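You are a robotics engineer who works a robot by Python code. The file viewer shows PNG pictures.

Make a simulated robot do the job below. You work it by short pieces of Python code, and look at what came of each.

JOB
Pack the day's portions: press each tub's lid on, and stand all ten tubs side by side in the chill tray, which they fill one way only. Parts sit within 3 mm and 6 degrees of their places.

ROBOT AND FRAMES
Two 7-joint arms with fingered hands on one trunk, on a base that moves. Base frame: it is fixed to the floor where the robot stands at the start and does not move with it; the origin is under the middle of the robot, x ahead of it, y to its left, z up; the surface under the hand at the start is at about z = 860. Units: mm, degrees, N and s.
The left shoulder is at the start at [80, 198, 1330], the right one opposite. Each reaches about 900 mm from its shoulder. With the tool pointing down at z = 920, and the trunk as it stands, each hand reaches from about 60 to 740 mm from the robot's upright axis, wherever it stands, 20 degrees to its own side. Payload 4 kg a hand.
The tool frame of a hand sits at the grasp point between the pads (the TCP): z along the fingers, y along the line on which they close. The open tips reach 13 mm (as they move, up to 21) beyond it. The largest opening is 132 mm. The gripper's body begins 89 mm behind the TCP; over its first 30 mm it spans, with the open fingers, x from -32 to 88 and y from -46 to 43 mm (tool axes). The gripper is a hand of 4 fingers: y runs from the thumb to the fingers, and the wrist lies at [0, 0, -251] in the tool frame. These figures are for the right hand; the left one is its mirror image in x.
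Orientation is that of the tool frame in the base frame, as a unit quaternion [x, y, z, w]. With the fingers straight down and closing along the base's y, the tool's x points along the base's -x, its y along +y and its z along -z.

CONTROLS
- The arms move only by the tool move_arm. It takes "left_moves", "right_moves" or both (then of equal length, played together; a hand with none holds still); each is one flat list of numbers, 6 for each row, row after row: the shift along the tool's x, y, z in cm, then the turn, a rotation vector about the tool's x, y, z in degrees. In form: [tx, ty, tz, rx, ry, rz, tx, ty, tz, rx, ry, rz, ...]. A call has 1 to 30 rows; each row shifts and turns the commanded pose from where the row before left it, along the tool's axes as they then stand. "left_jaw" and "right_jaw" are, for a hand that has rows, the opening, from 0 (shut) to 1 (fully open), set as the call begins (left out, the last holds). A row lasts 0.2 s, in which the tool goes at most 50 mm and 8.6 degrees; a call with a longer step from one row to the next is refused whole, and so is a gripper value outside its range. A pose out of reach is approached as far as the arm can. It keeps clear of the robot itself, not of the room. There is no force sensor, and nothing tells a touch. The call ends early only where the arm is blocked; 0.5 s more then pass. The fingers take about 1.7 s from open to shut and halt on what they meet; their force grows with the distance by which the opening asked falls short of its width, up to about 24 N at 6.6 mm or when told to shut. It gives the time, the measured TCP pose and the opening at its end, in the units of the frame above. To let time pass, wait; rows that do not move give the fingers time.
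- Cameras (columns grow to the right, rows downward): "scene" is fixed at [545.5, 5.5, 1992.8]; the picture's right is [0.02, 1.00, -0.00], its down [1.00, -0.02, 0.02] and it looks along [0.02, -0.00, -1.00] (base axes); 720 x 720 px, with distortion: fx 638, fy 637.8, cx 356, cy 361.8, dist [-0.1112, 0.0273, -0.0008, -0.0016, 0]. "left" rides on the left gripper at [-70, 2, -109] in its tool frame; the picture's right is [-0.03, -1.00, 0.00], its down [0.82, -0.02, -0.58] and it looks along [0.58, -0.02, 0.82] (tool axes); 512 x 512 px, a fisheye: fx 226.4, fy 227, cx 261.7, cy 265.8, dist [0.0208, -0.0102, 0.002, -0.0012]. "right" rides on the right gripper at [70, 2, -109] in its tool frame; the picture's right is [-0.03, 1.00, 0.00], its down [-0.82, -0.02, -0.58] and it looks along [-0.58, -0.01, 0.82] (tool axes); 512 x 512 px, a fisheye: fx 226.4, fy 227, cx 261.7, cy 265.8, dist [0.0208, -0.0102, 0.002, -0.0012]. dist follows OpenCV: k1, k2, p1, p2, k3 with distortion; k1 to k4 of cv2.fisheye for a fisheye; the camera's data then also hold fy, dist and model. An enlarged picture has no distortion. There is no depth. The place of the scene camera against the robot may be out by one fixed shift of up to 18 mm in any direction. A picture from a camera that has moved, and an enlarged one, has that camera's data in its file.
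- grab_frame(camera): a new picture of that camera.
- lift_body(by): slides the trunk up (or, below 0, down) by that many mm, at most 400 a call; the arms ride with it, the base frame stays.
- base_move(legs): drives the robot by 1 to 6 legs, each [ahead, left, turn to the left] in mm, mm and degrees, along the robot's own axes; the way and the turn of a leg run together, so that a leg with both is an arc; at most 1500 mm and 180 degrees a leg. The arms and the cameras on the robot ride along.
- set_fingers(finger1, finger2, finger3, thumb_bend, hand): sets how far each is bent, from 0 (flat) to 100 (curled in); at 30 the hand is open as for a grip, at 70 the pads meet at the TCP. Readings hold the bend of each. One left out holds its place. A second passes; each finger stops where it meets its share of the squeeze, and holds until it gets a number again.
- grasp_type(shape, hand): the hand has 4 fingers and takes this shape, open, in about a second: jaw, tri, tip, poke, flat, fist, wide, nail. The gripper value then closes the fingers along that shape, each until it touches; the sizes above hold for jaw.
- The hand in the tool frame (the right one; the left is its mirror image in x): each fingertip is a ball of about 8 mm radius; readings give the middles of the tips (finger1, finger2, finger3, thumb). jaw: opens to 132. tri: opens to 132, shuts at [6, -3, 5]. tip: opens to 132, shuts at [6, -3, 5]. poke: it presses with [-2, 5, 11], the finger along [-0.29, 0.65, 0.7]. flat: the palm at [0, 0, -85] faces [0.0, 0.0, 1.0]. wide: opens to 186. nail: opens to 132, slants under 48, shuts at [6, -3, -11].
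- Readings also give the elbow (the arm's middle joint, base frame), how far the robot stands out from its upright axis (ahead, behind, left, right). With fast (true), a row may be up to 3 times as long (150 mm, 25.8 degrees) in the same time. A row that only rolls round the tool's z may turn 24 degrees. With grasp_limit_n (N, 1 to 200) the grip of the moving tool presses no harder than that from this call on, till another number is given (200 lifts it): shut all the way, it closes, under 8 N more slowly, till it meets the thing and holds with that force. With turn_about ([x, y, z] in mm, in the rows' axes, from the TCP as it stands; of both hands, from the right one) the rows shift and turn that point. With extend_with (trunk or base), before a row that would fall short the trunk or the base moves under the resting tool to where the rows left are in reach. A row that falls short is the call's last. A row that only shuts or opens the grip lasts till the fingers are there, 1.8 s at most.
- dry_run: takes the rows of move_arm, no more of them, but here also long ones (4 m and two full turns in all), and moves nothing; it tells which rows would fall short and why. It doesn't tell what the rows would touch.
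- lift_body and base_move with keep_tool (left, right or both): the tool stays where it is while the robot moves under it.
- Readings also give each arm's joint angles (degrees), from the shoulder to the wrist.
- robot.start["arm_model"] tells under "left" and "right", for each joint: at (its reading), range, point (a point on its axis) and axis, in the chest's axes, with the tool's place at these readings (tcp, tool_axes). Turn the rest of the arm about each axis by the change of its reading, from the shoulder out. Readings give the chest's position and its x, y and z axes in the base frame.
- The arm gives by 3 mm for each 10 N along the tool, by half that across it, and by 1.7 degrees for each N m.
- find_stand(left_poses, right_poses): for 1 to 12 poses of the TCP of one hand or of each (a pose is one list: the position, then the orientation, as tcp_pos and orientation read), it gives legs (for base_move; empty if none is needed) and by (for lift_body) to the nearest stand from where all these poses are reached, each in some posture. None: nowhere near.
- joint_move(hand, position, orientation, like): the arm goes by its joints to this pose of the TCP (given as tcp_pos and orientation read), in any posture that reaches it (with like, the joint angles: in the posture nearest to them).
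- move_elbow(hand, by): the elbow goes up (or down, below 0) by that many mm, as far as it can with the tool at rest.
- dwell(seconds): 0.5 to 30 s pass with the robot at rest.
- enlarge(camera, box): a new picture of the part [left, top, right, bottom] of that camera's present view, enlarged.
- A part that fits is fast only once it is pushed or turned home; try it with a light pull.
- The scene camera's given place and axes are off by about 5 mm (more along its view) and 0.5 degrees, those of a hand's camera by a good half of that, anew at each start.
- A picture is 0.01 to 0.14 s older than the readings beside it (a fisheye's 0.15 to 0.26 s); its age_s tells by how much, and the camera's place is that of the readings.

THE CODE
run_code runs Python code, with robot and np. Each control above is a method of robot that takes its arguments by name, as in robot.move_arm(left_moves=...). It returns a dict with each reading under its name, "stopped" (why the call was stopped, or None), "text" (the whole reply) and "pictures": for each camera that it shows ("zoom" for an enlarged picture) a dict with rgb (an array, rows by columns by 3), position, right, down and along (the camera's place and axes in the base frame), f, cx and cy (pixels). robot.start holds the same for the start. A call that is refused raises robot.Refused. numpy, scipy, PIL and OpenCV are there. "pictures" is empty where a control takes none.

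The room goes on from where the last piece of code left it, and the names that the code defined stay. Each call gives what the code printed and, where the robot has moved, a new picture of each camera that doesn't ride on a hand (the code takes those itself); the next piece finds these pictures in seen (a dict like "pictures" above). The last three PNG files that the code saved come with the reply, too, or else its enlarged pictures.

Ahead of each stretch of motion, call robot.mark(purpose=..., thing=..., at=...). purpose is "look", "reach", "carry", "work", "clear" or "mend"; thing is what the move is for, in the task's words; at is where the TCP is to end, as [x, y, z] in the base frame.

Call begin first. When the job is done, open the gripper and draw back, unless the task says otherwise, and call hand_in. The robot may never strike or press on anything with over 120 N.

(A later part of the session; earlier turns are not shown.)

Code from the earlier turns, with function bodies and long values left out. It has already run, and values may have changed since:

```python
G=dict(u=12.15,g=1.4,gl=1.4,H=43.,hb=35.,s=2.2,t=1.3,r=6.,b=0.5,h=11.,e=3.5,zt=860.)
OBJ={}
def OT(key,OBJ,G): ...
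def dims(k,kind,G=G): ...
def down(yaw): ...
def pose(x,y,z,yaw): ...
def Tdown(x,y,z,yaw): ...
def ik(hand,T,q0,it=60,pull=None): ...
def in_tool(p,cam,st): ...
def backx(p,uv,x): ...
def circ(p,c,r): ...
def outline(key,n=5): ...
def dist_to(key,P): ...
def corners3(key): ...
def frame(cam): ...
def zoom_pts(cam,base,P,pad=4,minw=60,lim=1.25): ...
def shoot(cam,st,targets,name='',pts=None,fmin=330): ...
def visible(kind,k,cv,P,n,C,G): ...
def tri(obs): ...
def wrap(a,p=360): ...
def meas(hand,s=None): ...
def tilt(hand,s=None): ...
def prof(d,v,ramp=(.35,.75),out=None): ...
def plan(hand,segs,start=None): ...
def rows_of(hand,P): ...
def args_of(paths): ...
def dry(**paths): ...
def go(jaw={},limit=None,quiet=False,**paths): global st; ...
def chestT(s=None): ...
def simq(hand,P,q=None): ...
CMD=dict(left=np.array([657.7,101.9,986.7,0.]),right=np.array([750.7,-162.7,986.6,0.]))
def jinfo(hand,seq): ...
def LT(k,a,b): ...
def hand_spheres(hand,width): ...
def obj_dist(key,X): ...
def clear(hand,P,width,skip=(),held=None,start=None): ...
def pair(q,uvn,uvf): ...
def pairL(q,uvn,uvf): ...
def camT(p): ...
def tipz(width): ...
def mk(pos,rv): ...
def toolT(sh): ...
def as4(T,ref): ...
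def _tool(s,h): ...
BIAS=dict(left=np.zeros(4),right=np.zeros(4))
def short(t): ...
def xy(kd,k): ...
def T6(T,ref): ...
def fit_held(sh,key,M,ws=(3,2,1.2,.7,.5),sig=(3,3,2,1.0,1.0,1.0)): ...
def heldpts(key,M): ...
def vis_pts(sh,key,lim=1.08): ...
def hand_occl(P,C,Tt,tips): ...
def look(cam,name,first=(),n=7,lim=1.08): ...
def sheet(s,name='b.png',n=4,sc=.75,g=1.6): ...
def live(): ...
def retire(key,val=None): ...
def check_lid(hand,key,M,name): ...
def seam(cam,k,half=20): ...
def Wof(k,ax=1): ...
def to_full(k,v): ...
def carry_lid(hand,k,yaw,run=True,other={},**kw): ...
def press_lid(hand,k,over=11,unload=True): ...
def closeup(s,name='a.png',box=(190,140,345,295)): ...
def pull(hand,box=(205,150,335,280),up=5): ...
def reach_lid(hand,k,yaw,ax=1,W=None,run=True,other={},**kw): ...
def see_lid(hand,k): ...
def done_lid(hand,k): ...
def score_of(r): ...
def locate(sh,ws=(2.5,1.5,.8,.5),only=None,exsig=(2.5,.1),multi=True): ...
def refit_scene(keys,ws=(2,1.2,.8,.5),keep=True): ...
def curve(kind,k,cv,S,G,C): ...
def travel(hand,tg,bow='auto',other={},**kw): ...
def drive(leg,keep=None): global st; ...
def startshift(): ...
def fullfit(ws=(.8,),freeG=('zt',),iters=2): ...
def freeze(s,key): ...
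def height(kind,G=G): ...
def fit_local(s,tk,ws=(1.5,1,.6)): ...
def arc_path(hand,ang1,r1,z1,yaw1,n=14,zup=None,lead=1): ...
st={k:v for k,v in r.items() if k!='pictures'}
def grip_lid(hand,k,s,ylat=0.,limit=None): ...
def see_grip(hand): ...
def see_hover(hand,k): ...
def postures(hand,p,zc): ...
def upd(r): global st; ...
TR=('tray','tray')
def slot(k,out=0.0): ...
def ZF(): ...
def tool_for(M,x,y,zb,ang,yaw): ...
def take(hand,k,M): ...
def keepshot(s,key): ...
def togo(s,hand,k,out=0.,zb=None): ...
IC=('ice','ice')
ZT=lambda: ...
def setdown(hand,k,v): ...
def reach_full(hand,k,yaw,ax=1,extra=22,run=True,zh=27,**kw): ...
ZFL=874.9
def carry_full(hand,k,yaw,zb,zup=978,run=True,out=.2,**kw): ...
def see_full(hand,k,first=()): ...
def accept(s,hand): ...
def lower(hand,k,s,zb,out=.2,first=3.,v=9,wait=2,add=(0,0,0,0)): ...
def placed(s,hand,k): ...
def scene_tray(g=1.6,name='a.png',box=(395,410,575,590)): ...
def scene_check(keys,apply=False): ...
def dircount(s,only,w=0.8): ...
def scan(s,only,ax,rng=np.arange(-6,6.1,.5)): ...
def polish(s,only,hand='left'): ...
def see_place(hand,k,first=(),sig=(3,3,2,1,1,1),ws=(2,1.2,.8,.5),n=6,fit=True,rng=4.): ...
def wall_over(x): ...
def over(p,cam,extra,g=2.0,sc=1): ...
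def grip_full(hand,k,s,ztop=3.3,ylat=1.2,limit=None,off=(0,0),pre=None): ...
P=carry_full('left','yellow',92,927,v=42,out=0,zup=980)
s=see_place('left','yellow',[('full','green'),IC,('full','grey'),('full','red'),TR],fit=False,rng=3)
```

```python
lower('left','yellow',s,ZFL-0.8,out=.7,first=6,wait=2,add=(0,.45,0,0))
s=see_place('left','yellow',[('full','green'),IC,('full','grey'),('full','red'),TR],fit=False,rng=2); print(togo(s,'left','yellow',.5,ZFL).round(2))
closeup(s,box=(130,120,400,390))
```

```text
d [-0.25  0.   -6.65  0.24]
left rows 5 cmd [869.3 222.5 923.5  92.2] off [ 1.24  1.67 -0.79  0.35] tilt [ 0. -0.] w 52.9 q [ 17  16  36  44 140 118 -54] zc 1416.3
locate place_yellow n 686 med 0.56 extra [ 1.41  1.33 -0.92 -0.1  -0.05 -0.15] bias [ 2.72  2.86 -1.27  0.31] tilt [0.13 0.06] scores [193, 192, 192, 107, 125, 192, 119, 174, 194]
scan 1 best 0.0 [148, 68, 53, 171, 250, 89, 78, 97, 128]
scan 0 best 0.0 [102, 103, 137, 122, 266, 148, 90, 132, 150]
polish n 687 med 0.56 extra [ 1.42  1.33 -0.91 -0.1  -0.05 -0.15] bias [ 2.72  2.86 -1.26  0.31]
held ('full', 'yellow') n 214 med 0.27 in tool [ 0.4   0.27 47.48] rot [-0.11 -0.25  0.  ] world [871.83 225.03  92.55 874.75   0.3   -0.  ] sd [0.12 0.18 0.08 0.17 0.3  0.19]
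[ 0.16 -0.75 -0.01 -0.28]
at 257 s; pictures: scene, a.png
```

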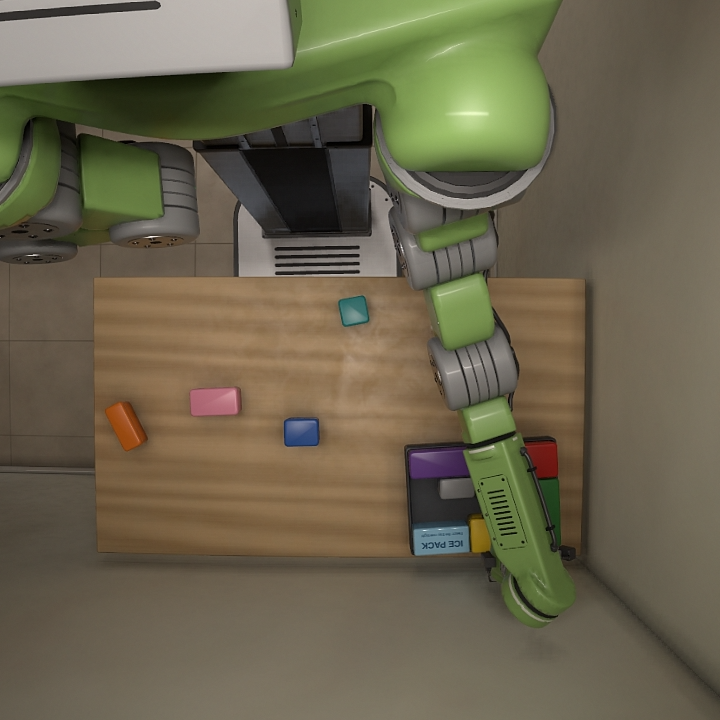

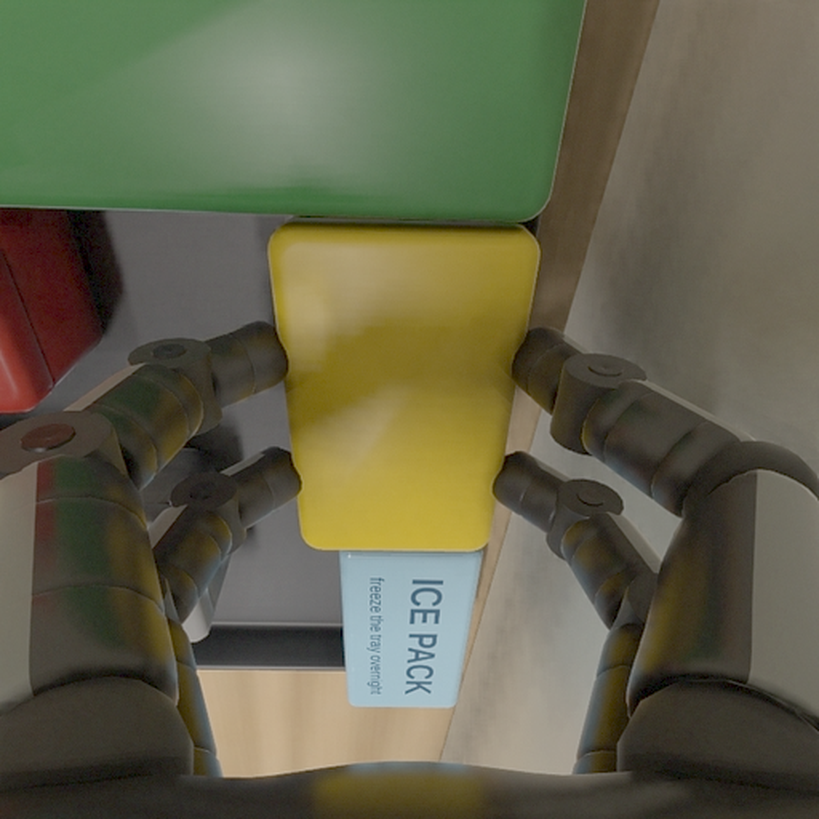

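```python
s.M=s.M2; placed(s,'left','yellow')
BIAS['left']=np.array([2.3,0.5,-1.0,0.15])
P,W=reach_full('left','pink',91,ax=1,extra=23,zup=956,lead=1,run=False)
print(clear('left',P[:5],W,skip=[('full','yellow')]))
assert 'every row' in dry(left=P)
P,W=reach_full('left','pink',91,ax=1,extra=23,zup=956,lead=1)
s=see_full('left','pink'); print(s.ok); sheet(s)
INT=['grey','green','red','purple','yellow']
r=scene_check([('full',k) for k in INT]+[TR])
sh=scene_tray()
```

```text
yellow placed [871.83 225.03  92.55 874.75   0.3   -0.  ] vs slot [0.35 0.14 0.09]
W 69.7 rows 22 every row is in reach {'yellow_full': 3.7, 'front': 10.3, 'grey_full': 18.8, 'pink_full': 20.4}
at grip {'pink_full': 9.1, 'blue_full': 92.2, 'orange_full': 104.7, 'teal_full': 208.6}
{'front': 8.3, 'tray_tray': 15.6, 'grey_full': 19.7, 'ice_ice': 24.4}
W 69.7 rows 22 every row is in reach {'yellow_full': 3.7, 'front': 10.3, 'grey_full': 18.8, 'pink_full': 20.4}
at grip {'pink_full': 9.1, 'blue_full': 92.2, 'orange_full': 104.7, 'teal_full': 208.6}
left rows 22 cmd [ 637.3 -255.5  931.2   91.2] off [ 4.51  1.04 -1.87  0.4 ] tilt [ 0.08 -0.24] w 69.5 q [-52  -4  39  70 131 133   5] zc 1422.0
locate at_pink n 186 med 0.69 extra [-0.29  1.51 -0.78  0.01 -0.03 -0.09] bias [ 3.73  1.09 -0.63  0.31] tilt [ 0.08 -0.18] scores [41, 41, 15, 37, 42, 41, 17, 41, 42]
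local ('full', 'pink') [ 0.05 -0.03  0.17] n 112 med 0.44
True
grey change [-0.11  0.07 -0.03] vs slot [ 0.3  -0.17  0.17] n 48 med 0.21
green change [-0.11 -0.04  0.04] vs slot [ 0.32  0.78 -0.2 ] n 111 med 0.23
red change [-0.07 -0.14 -0.08] vs slot [-1.1   0.1  -0.38] n 148 med 0.26
purple change [-0.16  0.16  0.08] vs slot [-1.31 -0.53  0.43] n 135 med 0.4
yellow change [0.28 0.26 0.06] vs slot [0.62 0.4  0.16] n 119 med 0.31
tray change [-0.05 -0.01 -0.03]  n 312 med 0.26
at 263 s; pictures: scene, b.png, a.png
```

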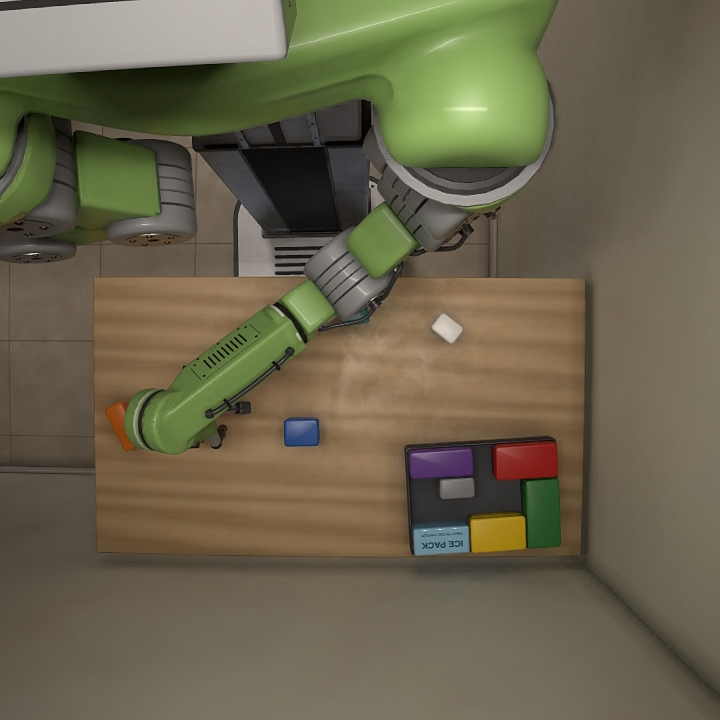

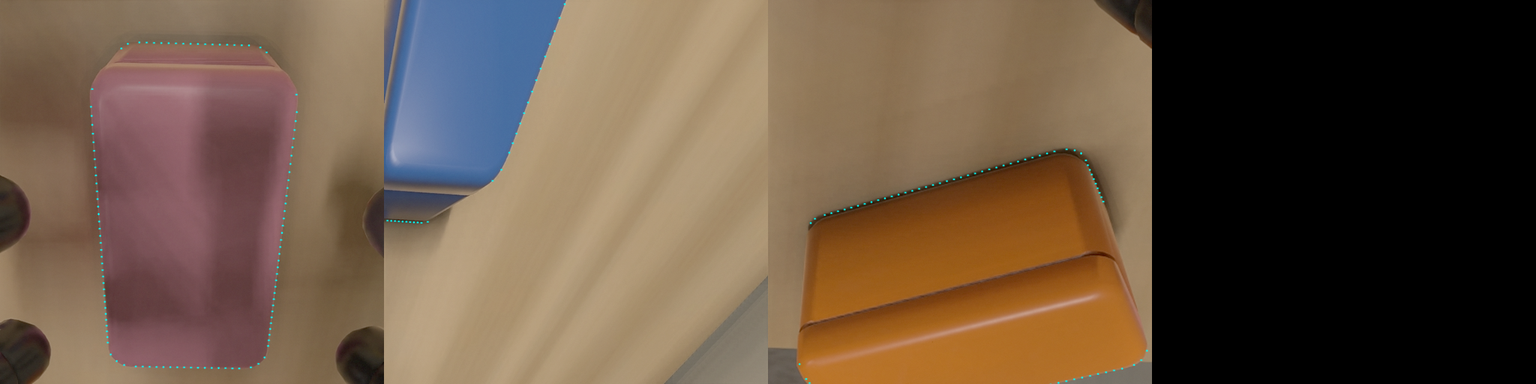

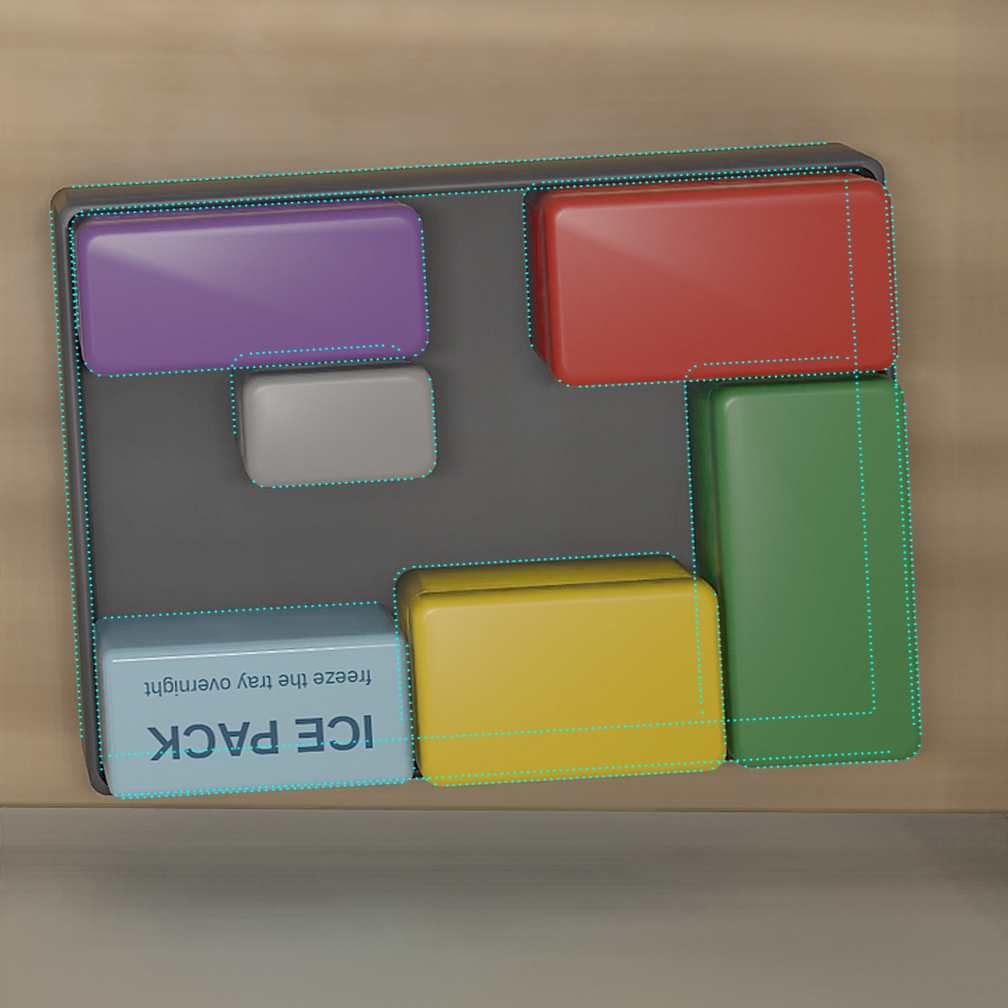

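```python
OBJ[('full','yellow')][:3]+=[.15,.15,.03]
M=grip_full('left','pink',s,ztop=4.2,ylat=.8)
BIAS['left']=np.array([2.3,2.5,-1.6,0.3])
P=carry_full('left','pink',182,927,run=False,v=42,out=0.3,zup=980)
assert 'every row' in dry(left=P) and 38<st['left_gripper_width']<46
P=carry_full('left','pink',182,927,v=42,out=0.3,zup=980)
s=see_place('left','pink',[('full','purple'),IC,('full','grey'),('full','yellow'),TR]); print(togo(s,'left','pink',.5,ZFL).round(2))
sheet(s)
```

```text
left rows 2 cmd [ 636.7 -256.1  908.    91.2] off [ 4.39  0.74 -0.3   0.39] tilt [ 0.   -0.16] w 42.5 q [-52  -3  36  69 135 127   9] zc 1421.9
[[-18.9, 28.3, 4.2], [18.1, 28.1, 3.8], [18.0, -27.8, 4.6], [-18.8, -27.9, 4.7]]
rows 19 every row is in reach {'purple_full': 9.4, 'grey_full': 10.1, 'ice_ice': 13.0, 'blue_full': 28.3}
rows 19 every row is in reach {'purple_full': 9.4, 'grey_full': 10.1, 'ice_ice': 13.0, 'blue_full': 28.3}
left rows 19 cmd [814.4 100.4 977.1 182.2] off [ 2.85  2.78 -0.29  0.25] tilt [ 0.   -0.23] w 42.6 q [  3   1  38  74 119 150  28] zc 1415.2
locate place_pink n 1880 med 0.35 extra [-1.29 -0.73 -0.16  0.2  -0.02  0.01] bias [ 1.52  3.27 -1.11  0.33] tilt [-0.04 -0.11] scores [604, 581, 345, 296, 536, 603, 365, 494, 596]
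scan 1 best 0.0 [175, 157, 160, 155, 175, 201, 166, 193, 497, 333, 107, 123, 81, 69, 84, 84, 86]
scan 0 best 0.0 [378, 384, 385, 429, 494, 492, 465, 532, 1040, 381, 316, 398, 260, 213, 159, 108, 97]
polish n 1881 med 0.35 extra [-1.29 -0.74 -0.14  0.19 -0.02  0.01] bias [ 1.52  3.26 -1.09  0.33]
held ('full', 'pink') n 188 med 0.32 in tool [ 0.91  0.47 48.22] rot [ 0.3   0.51 -0.25] world [ 816.76  103.17 -177.27  927.78    0.22   -0.45] sd [0.21 0.35 0.18 0.21 0.54 0.54]
[  0.11  -1.16 -52.88  -0.28]
at 270 s; pictures: scene, b.png
```

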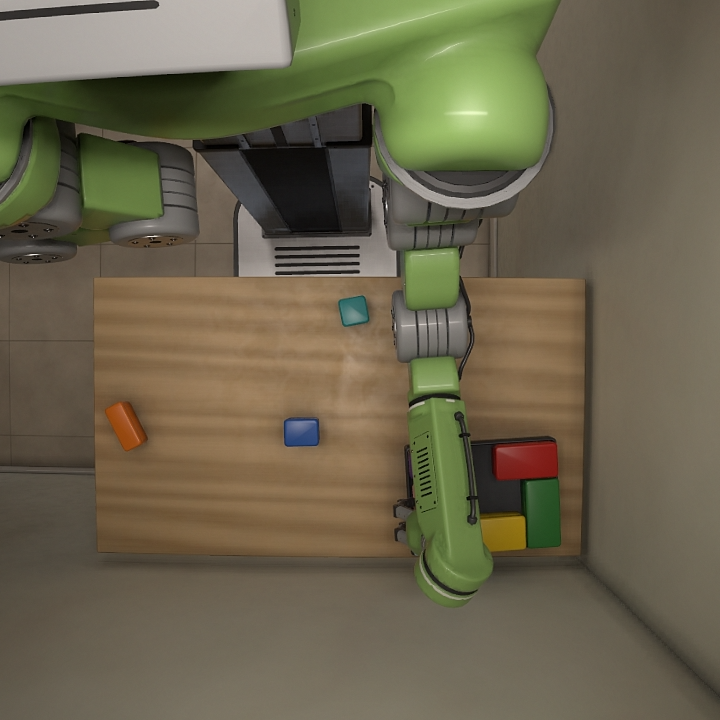

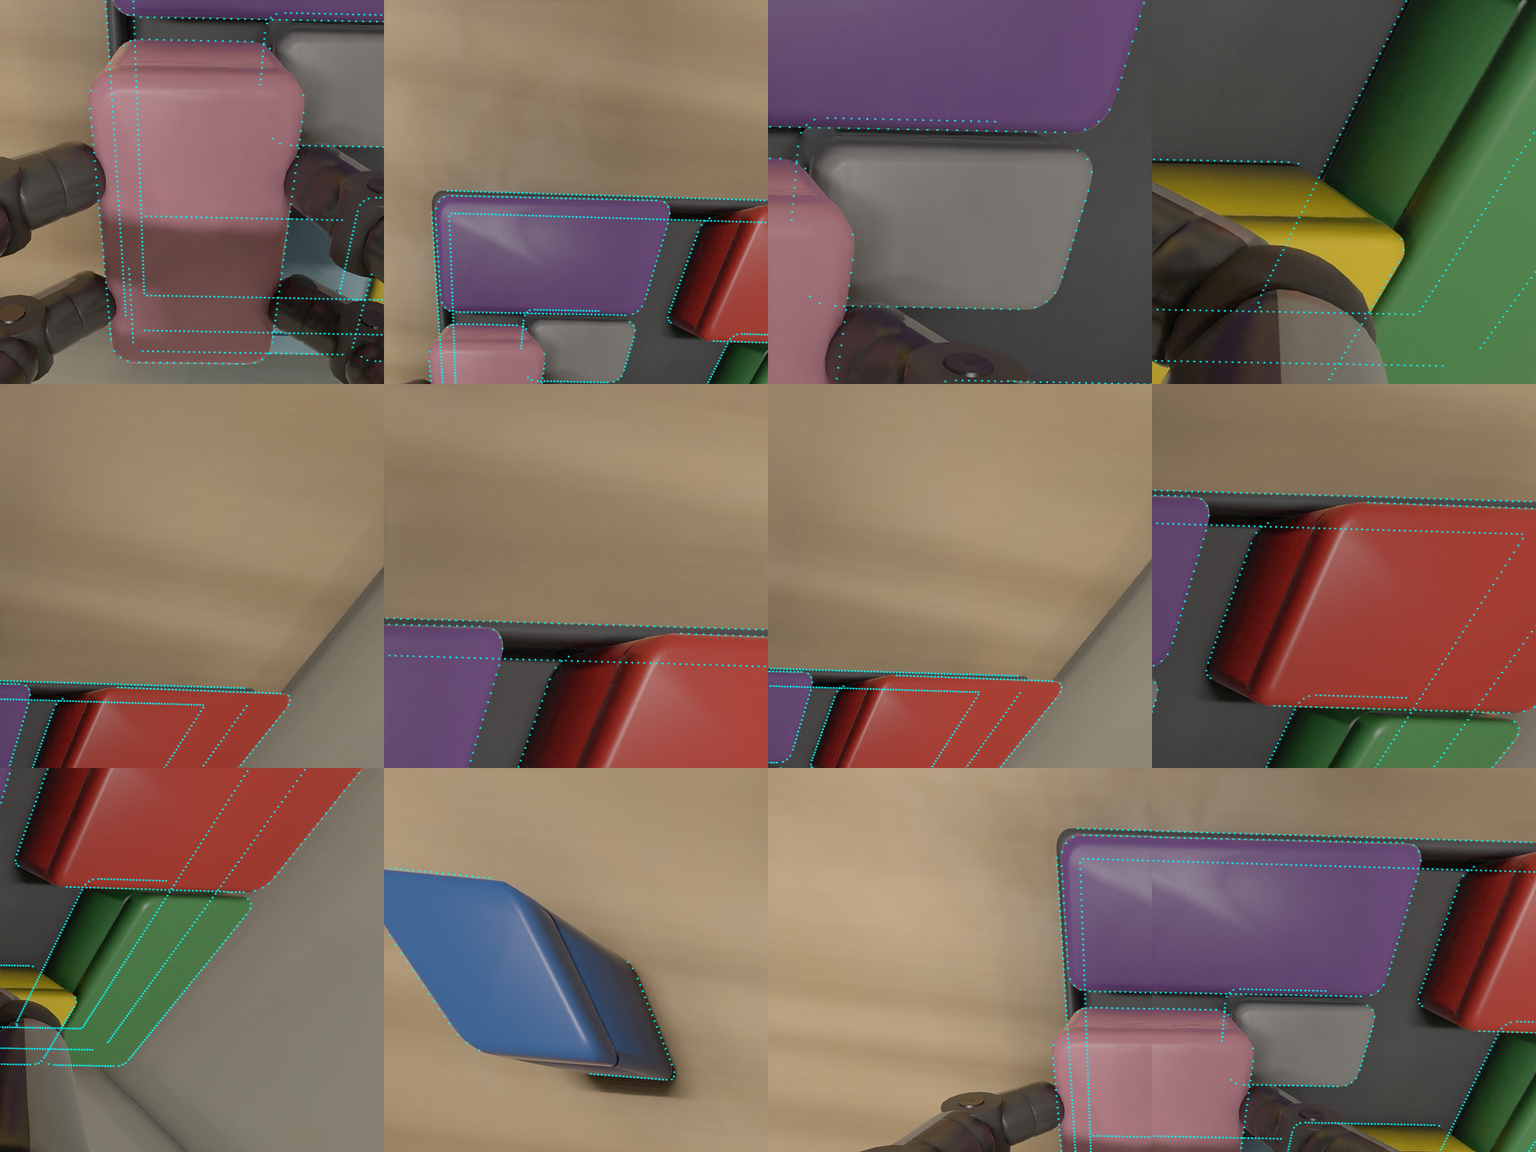

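```python
def zrel(s,gap): return ZFL+height('full')+15.3+gap-s.M[2,3]
print(zrel(s,3.2)-ZFL)
lower('left','pink',s,zrel(s,3.2),out=.5,v=10,add=(-0.4,0.8,0,0))
s=see_place('left','pink',[('full','purple'),IC,('full','grey'),('full','yellow'),TR],fit=False,rng=2.5); print(togo(s,'left','pink',.5,ZFL).round(2),'tips above',toolT(s)[2,3]-15.3-ZFL-height('full'))
sheet(s); closeup(s,box=(170,130,360,320))
```

```text
14.568429175276265
d [ -0.29  -0.36 -38.31  -0.28]
left rows 10 cmd [814.1 100.1 938.8 181.9] off [ 4.03  2.64 -0.68  0.07] tilt [ 0.23 -0.23] w 42.6 q [  3   4  29  76 127 139  36] zc 1415.2
locate place_pink n 934 med 0.4 extra [-0.56  0.77  0.11 -0.02 -0.05  0.06] bias [ 2.01  2.43 -1.89  0.01] tilt [ 0.23 -0.15] scores [289, 232, 233, 191, 227, 284, 182, 209, 274]
scan 1 best 0.0 [140, 112, 79, 121, 166, 217, 195, 127, 65, 35, 32]
scan 0 best 0.0 [218, 185, 200, 242, 249, 512, 314, 187, 135, 112, 100]
polish n 932 med 0.4 extra [-0.56  0.78  0.11 -0.02 -0.05  0.06] bias [ 2.01  2.43 -1.89  0.01]
held ('full', 'pink') n 140 med 0.38 in tool [ 1.16  0.58 48.17] rot [ 0.13  0.62 -0.28] world [817.45 101.83 182.17 888.72  -0.    -0.85] sd [0.26 0.23 0.16 0.24 0.37 0.61]
[ -0.21   0.06 -13.77   0.31] tips above 2.400019541197281
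at 272 s; pictures: scene, b.png, a.png
```

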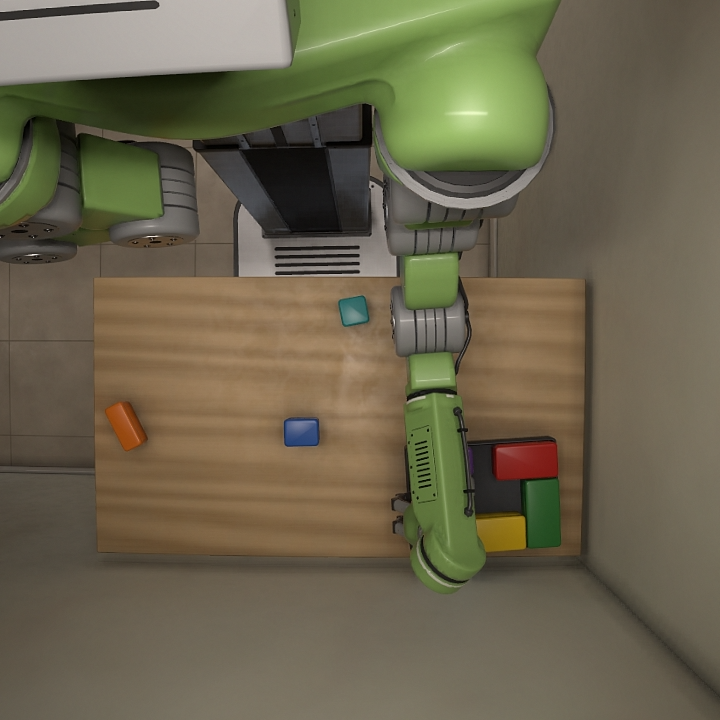

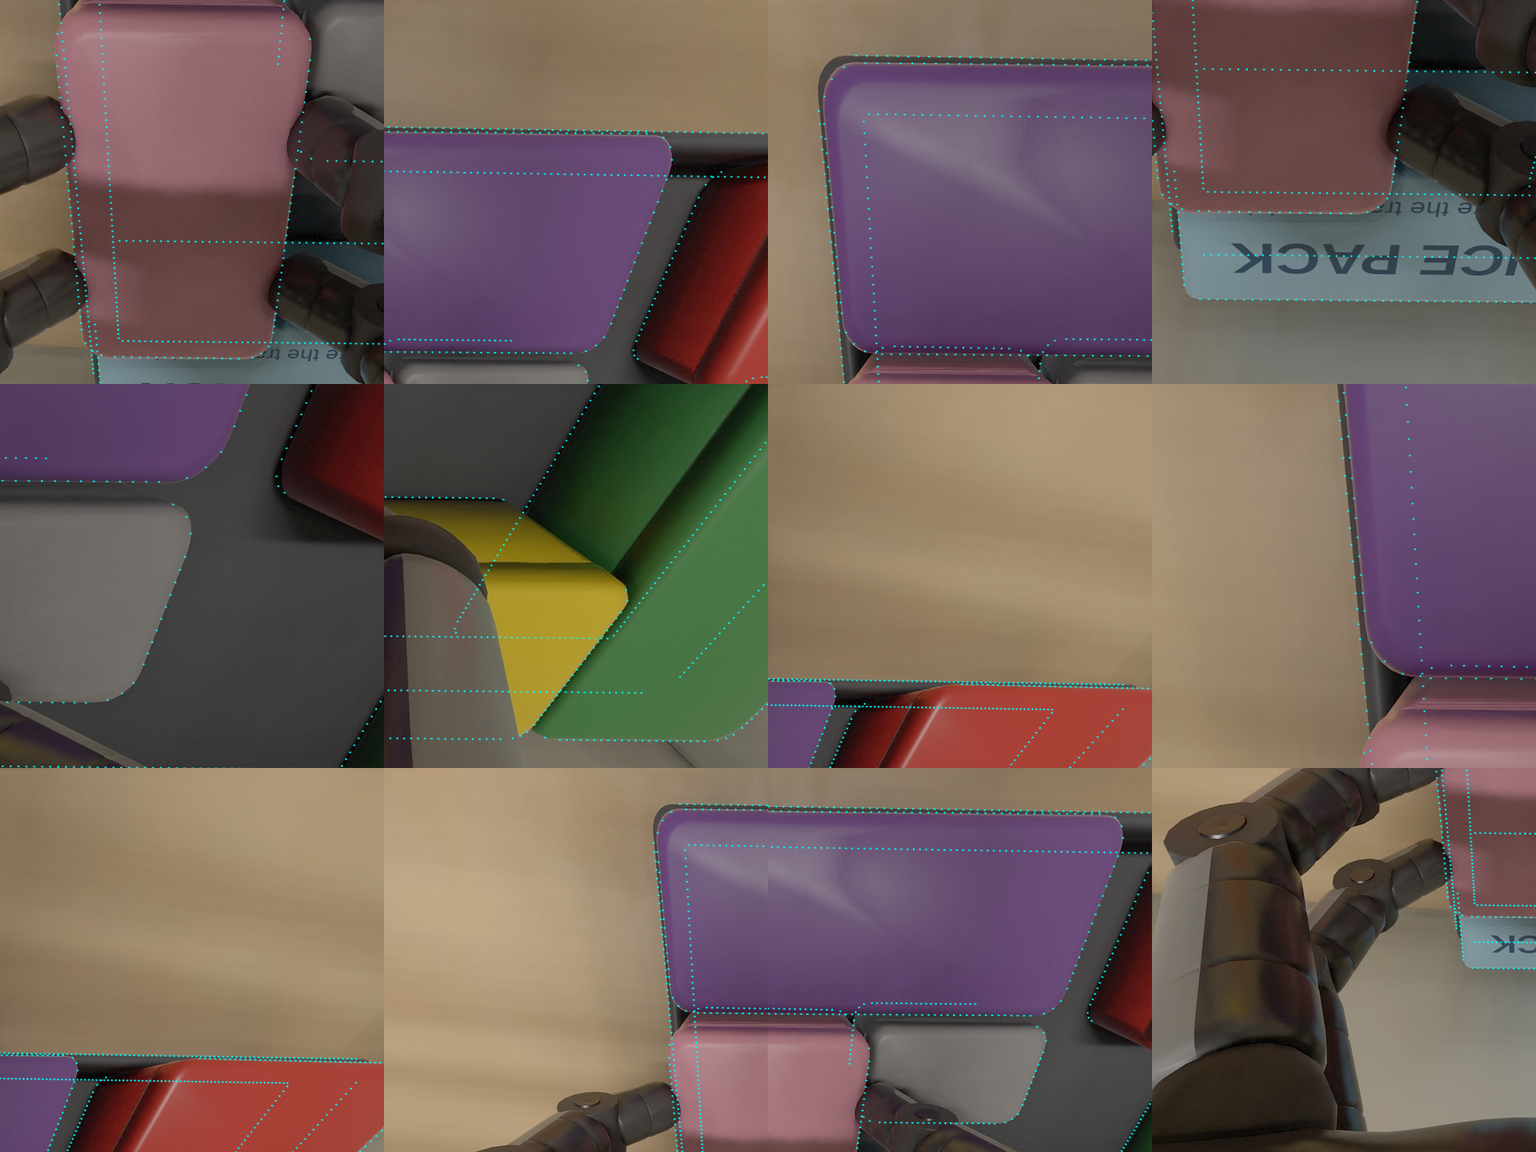

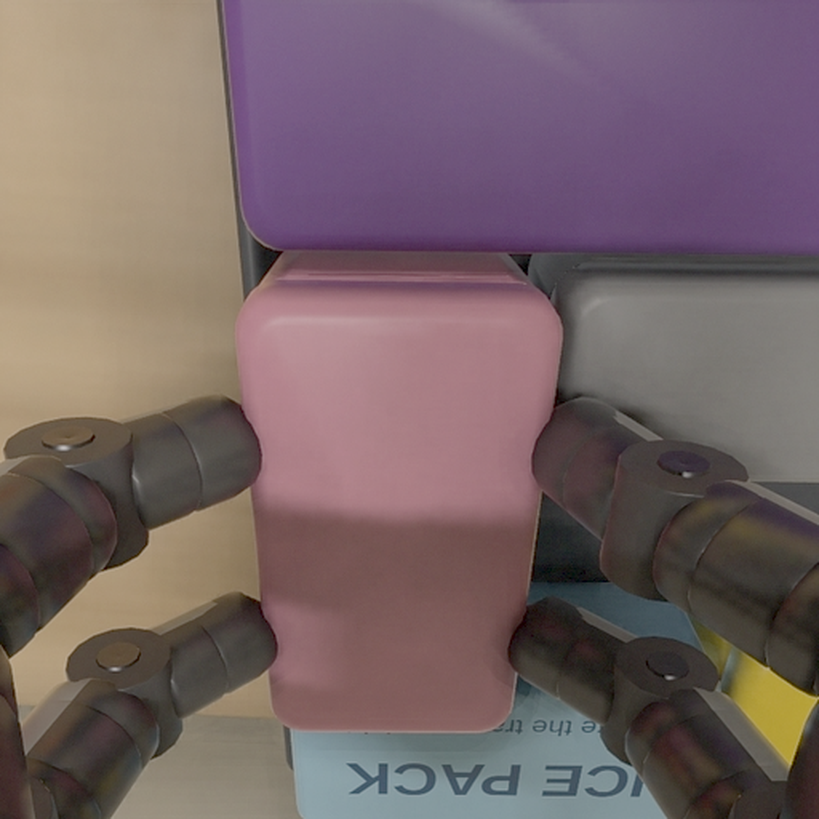

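```python
placed(s,'left','pink')
BIAS['left']=np.array([3.2,0.8,-1.2,0.2])
P,W=reach_full('left','orange',206,ax=1,extra=23,zup=958,lead=2,run=False)
assert 'every row' in dry(left=P)
P,W=reach_full('left','orange',206,ax=1,extra=23,zup=958,lead=2)
s=see_full('left','orange'); print(s.ok); sheet(s)
INT+=['pink']
r=scene_check([('full',k) for k in INT]+[TR])
sh=scene_tray()
```

```text
pink placed [817.19 101.93 182.14 888.67   0.17  -0.73] vs slot [  0.52  -0.5  179.69]
W 57.7 rows 22 every row is in reach {'pink_full': 12.7, 'grey_full': 13.1, 'purple_full': 19.9, 'orange_full': 21.6}
at grip {'orange_full': 10.8, 'front': 204.2, 'blue_full': 219.7, 'teal_full': 357.1}
W 57.7 rows 22 every row is in reach {'pink_full': 12.7, 'grey_full': 13.1, 'purple_full': 19.9, 'orange_full': 21.6}
at grip {'orange_full': 10.8, 'front': 204.2, 'blue_full': 219.7, 'teal_full': 357.1}
left rows 22 cmd [ 677.6 -416.1  931.4  205.7] off [ 4.91 -0.19 -0.17  0.15] tilt [-0.03 -0.36] w 57.6 q [-59  48  -3  48 144 112 138] zc 1414.7
locate at_orange n 325 med 0.53 extra [-1.55  0.46 -0.75 -0.02  0.02 -0.05] bias [ 2.29  0.65 -0.31  0.12] tilt [-0.05 -0.23] scores [82, 82, 82, 82, 55, 81, 81, 78, 65]
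local ('full', 'orange') [0.01 0.02 0.08] n 99 med 0.37
True
grey change [-0.11  0.08 -0.04] vs slot [ 0.3  -0.16  0.17] n 40 med 0.19
green change [-0.11 -0.04  0.04] vs slot [ 0.32  0.78 -0.2 ] n 111 med 0.23
red change [-0.07 -0.14 -0.09] vs slot [-1.1   0.1  -0.38] n 147 med 0.26
purple change [-0.08  0.18  0.26] vs slot [-1.23 -0.5   0.61] n 135 med 0.64
yellow change [0.13 0.1  0.03] vs slot [0.62 0.4  0.16] n 119 med 0.32
pink change [-0.44  0.1   0.05] vs slot [  0.07  -0.4  179.73] n 92 med 0.36
tray change [-0.06  0.23 -0.13]  n 295 med 0.5
at 277 s; pictures: scene, b.png, a.png
```

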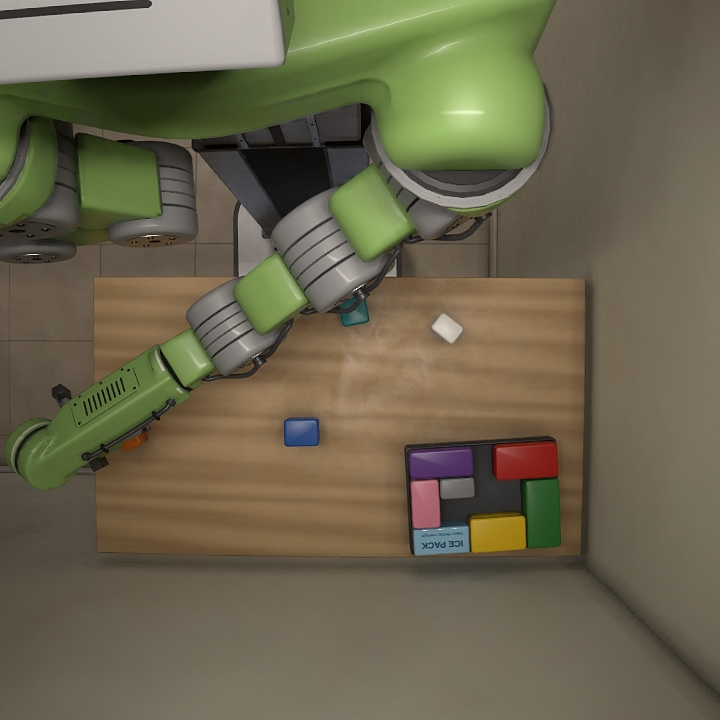

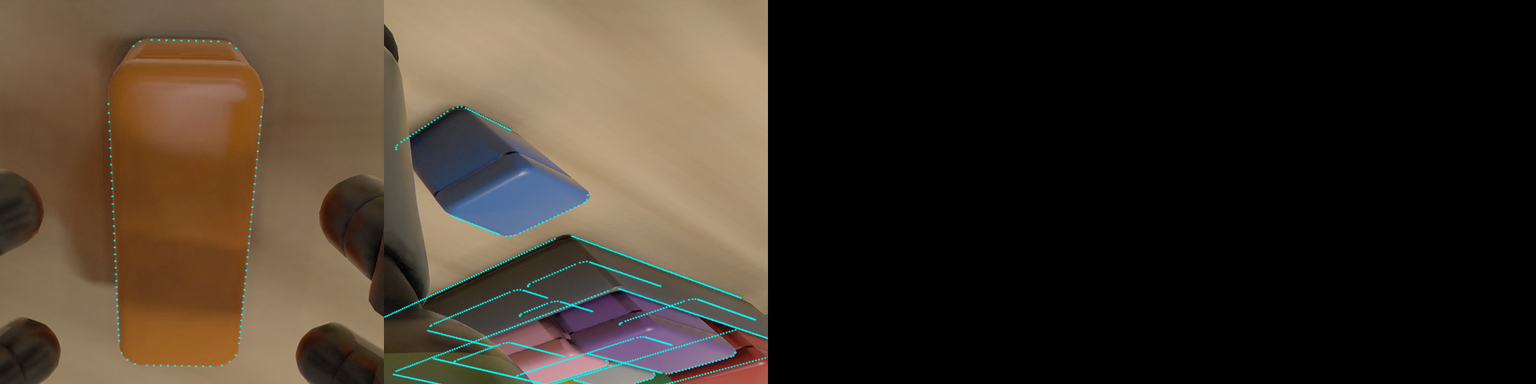

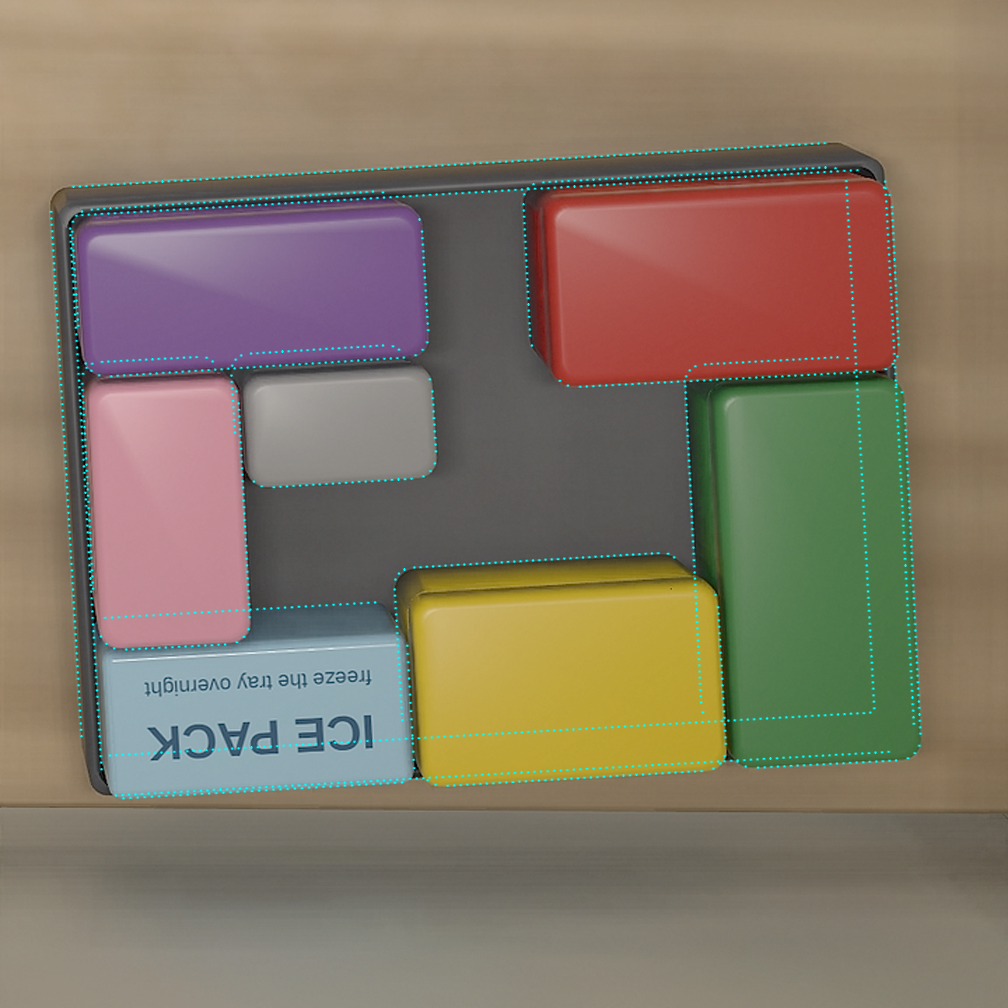

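```python
OBJ[('full','pink')][:3]+=[-.35,.1,.05-180]
c=CMD['left']; assert 'every row' in dry(left=[c-[0,0,12,0],c-[0,0,25,0]])
M=grip_full('left','orange',s,ztop=4.2,ylat=1.0)
BIAS['left']=np.array([1.5,2.8,-1.3,0.3])
P=carry_full('left','orange',182,927,run=False,v=43,out=0.5,zup=980)
assert 'every row' in dry(left=P) and 27<st['left_gripper_width']<35
P=carry_full('left','orange',182,927,v=43,out=0.5,zup=980)
s=see_place('left','orange',[('full','purple'),('full','red'),('full','grey'),('full','yellow'),TR]); print(togo(s,'left','orange',.6,ZFL).round(2))
sheet(s)
```

```text
left rows 2 cmd [ 678.1 -415.   907.7  205.9] off [ 4.73  1.45  0.22 -0.01] tilt [-0.03 -0.36] w 31.5 q [-59  49  -5  44 147 106 141] zc 1414.7
[[-18.3, 21.4, 3.8], [17.5, 22.4, 3.6], [17.9, -22.4, 4.0], [-18.0, -22.1, 4.0]]
rows 23 every row is in reach {'purple_full': 9.1, 'grey_full': 9.1, 'red_full': 10.1, 'pink_full': 12.3}
rows 23 every row is in reach {'purple_full': 9.1, 'grey_full': 9.1, 'red_full': 10.1, 'pink_full': 12.3}
left rows 23 cmd [762.3 200.5 976.8 182.2] off [ 3.29  2.05 -2.79  0.02] tilt [-0.23 -0.  ] w 31.6 q [ 18  -9  46  74 122 145  16] zc 1425.8
locate place_orange n 1286 med 0.63 extra [-0.15  0.67  0.19  0.02  0.07  0.01] bias [ 1.66  2.65 -1.84  0.09] tilt [-0.29  0.05] scores [275, 274, 274, 165, 200, 275, 206, 275, 274]
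scan 1 best 0.0 [21, 29, 25, 27, 28, 24, 26, 110, 218, 103, 58, 48, 83, 54, 29, 55, 55]
scan 0 best 0.0 [446, 507, 311, 383, 287, 510, 338, 246, 693, 674, 187, 354, 218, 138, 205, 316, 412]
polish n 1284 med 0.65 extra [-0.15  0.67  0.2   0.02  0.07  0.01] bias [ 1.66  2.65 -1.83  0.1 ]
held ('full', 'orange') n 202 med 0.23 in tool [ 0.37  1.13 47.29] rot [-0.32  0.79  0.09] world [764.15 202.03   2.16 927.66  -0.24  -0.51] sd [0.21 0.33 0.12 0.21 0.5  0.54]
[ -0.2    0.13 -52.76   0.29]
at 287 s; pictures: scene, b.png
```

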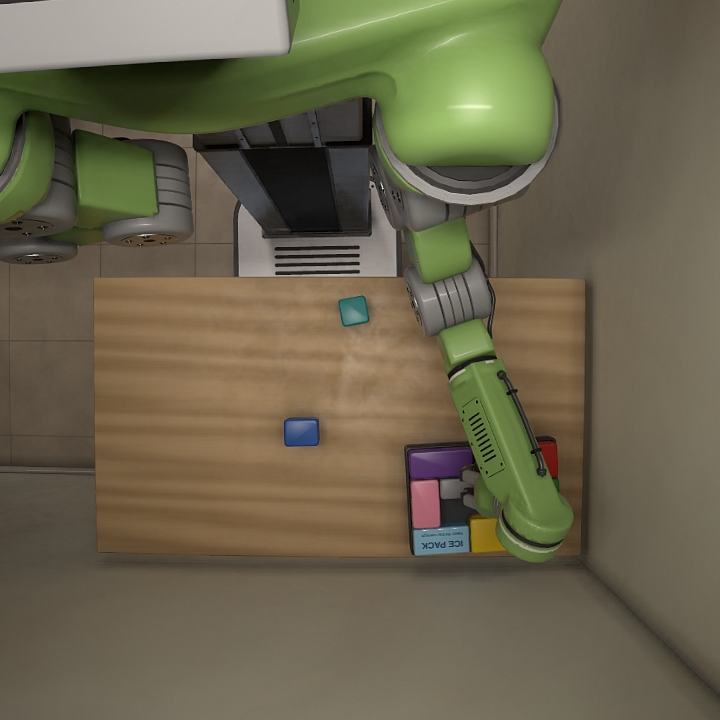

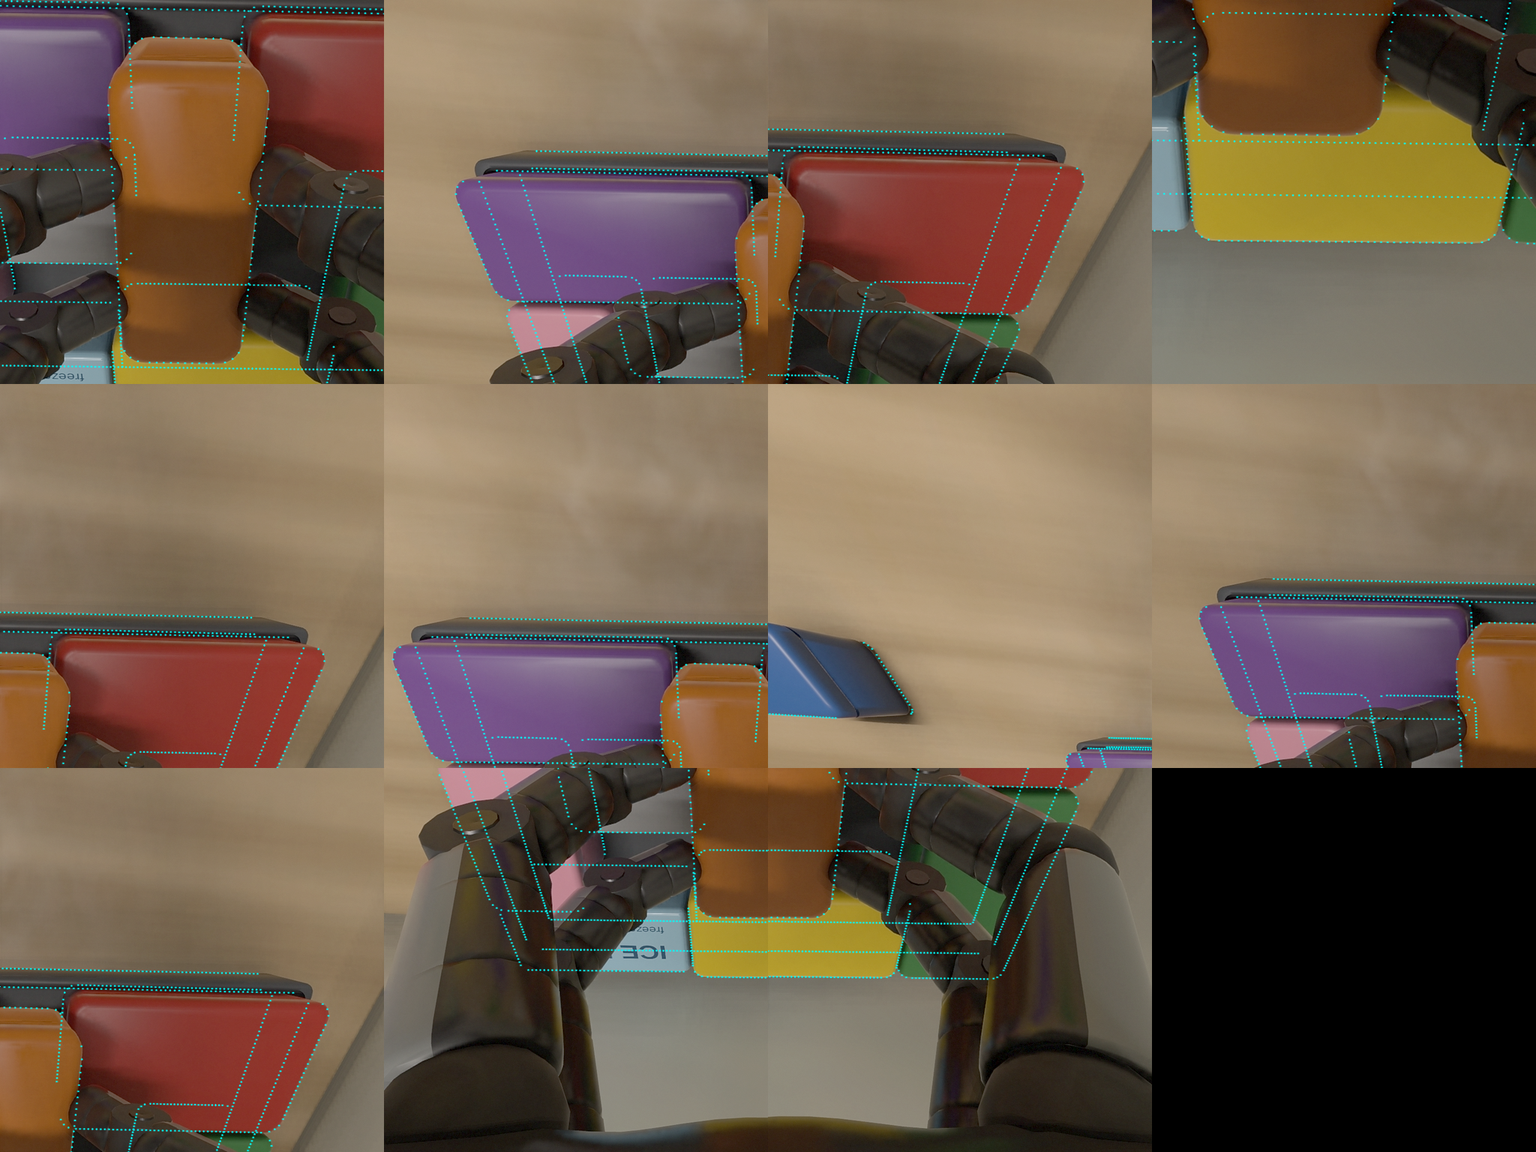

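```python
lower('left','orange',s,zrel(s,3.0),out=.7,v=10,add=(0,0.5,0,0))
s=see_place('left','orange',[('full','purple'),('full','red'),('full','grey'),('full','yellow'),TR],fit=False,rng=2.5); print(togo(s,'left','orange',.6,ZFL).round(2),'tips above',toolT(s)[2,3]-15.3-ZFL-height('full'))
sheet(s); closeup(s,box=(170,130,360,320))
```

```text
d [ -0.3    0.62 -37.46   0.29]
left rows 9 cmd [762.  201.1 939.3 182.4] off [ 2.49  1.82 -1.52  0.19] tilt [ 0.12 -0.11] w 31.6 q [ 18  -7  38  76 129 136  23] zc 1425.8
locate place_orange n 955 med 0.32 extra [-0.62  0.89  0.73  0.03  0.07  0.01] bias [ 1.37  1.85 -1.38  0.23] tilt [ 0.09 -0.02] scores [173, 174, 174, 116, 143, 174, 103, 121, 168]
scan 1 best 0.0 [43, 36, 13, 20, 68, 170, 62, 46, 32, 44, 38]
scan 0 best 0.0 [474, 528, 284, 371, 433, 578, 343, 254, 197, 183, 303]
polish n 965 med 0.31 extra [-0.62  0.89  0.73  0.03  0.07  0.01] bias [ 1.37  1.85 -1.38  0.24]
held ('full', 'orange') n 199 med 0.2 in tool [ 0.32  1.16 46.91] rot [-0.27  1.23  0.16] world [763.82 201.78   2.52 891.03  -0.23  -1.33] sd [0.23 0.35 0.12 0.22 0.53 0.52]
[  0.22   0.33 -15.75  -0.14] tips above 3.4529716102146324
at 289 s; pictures: scene, b.png, a.png
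```

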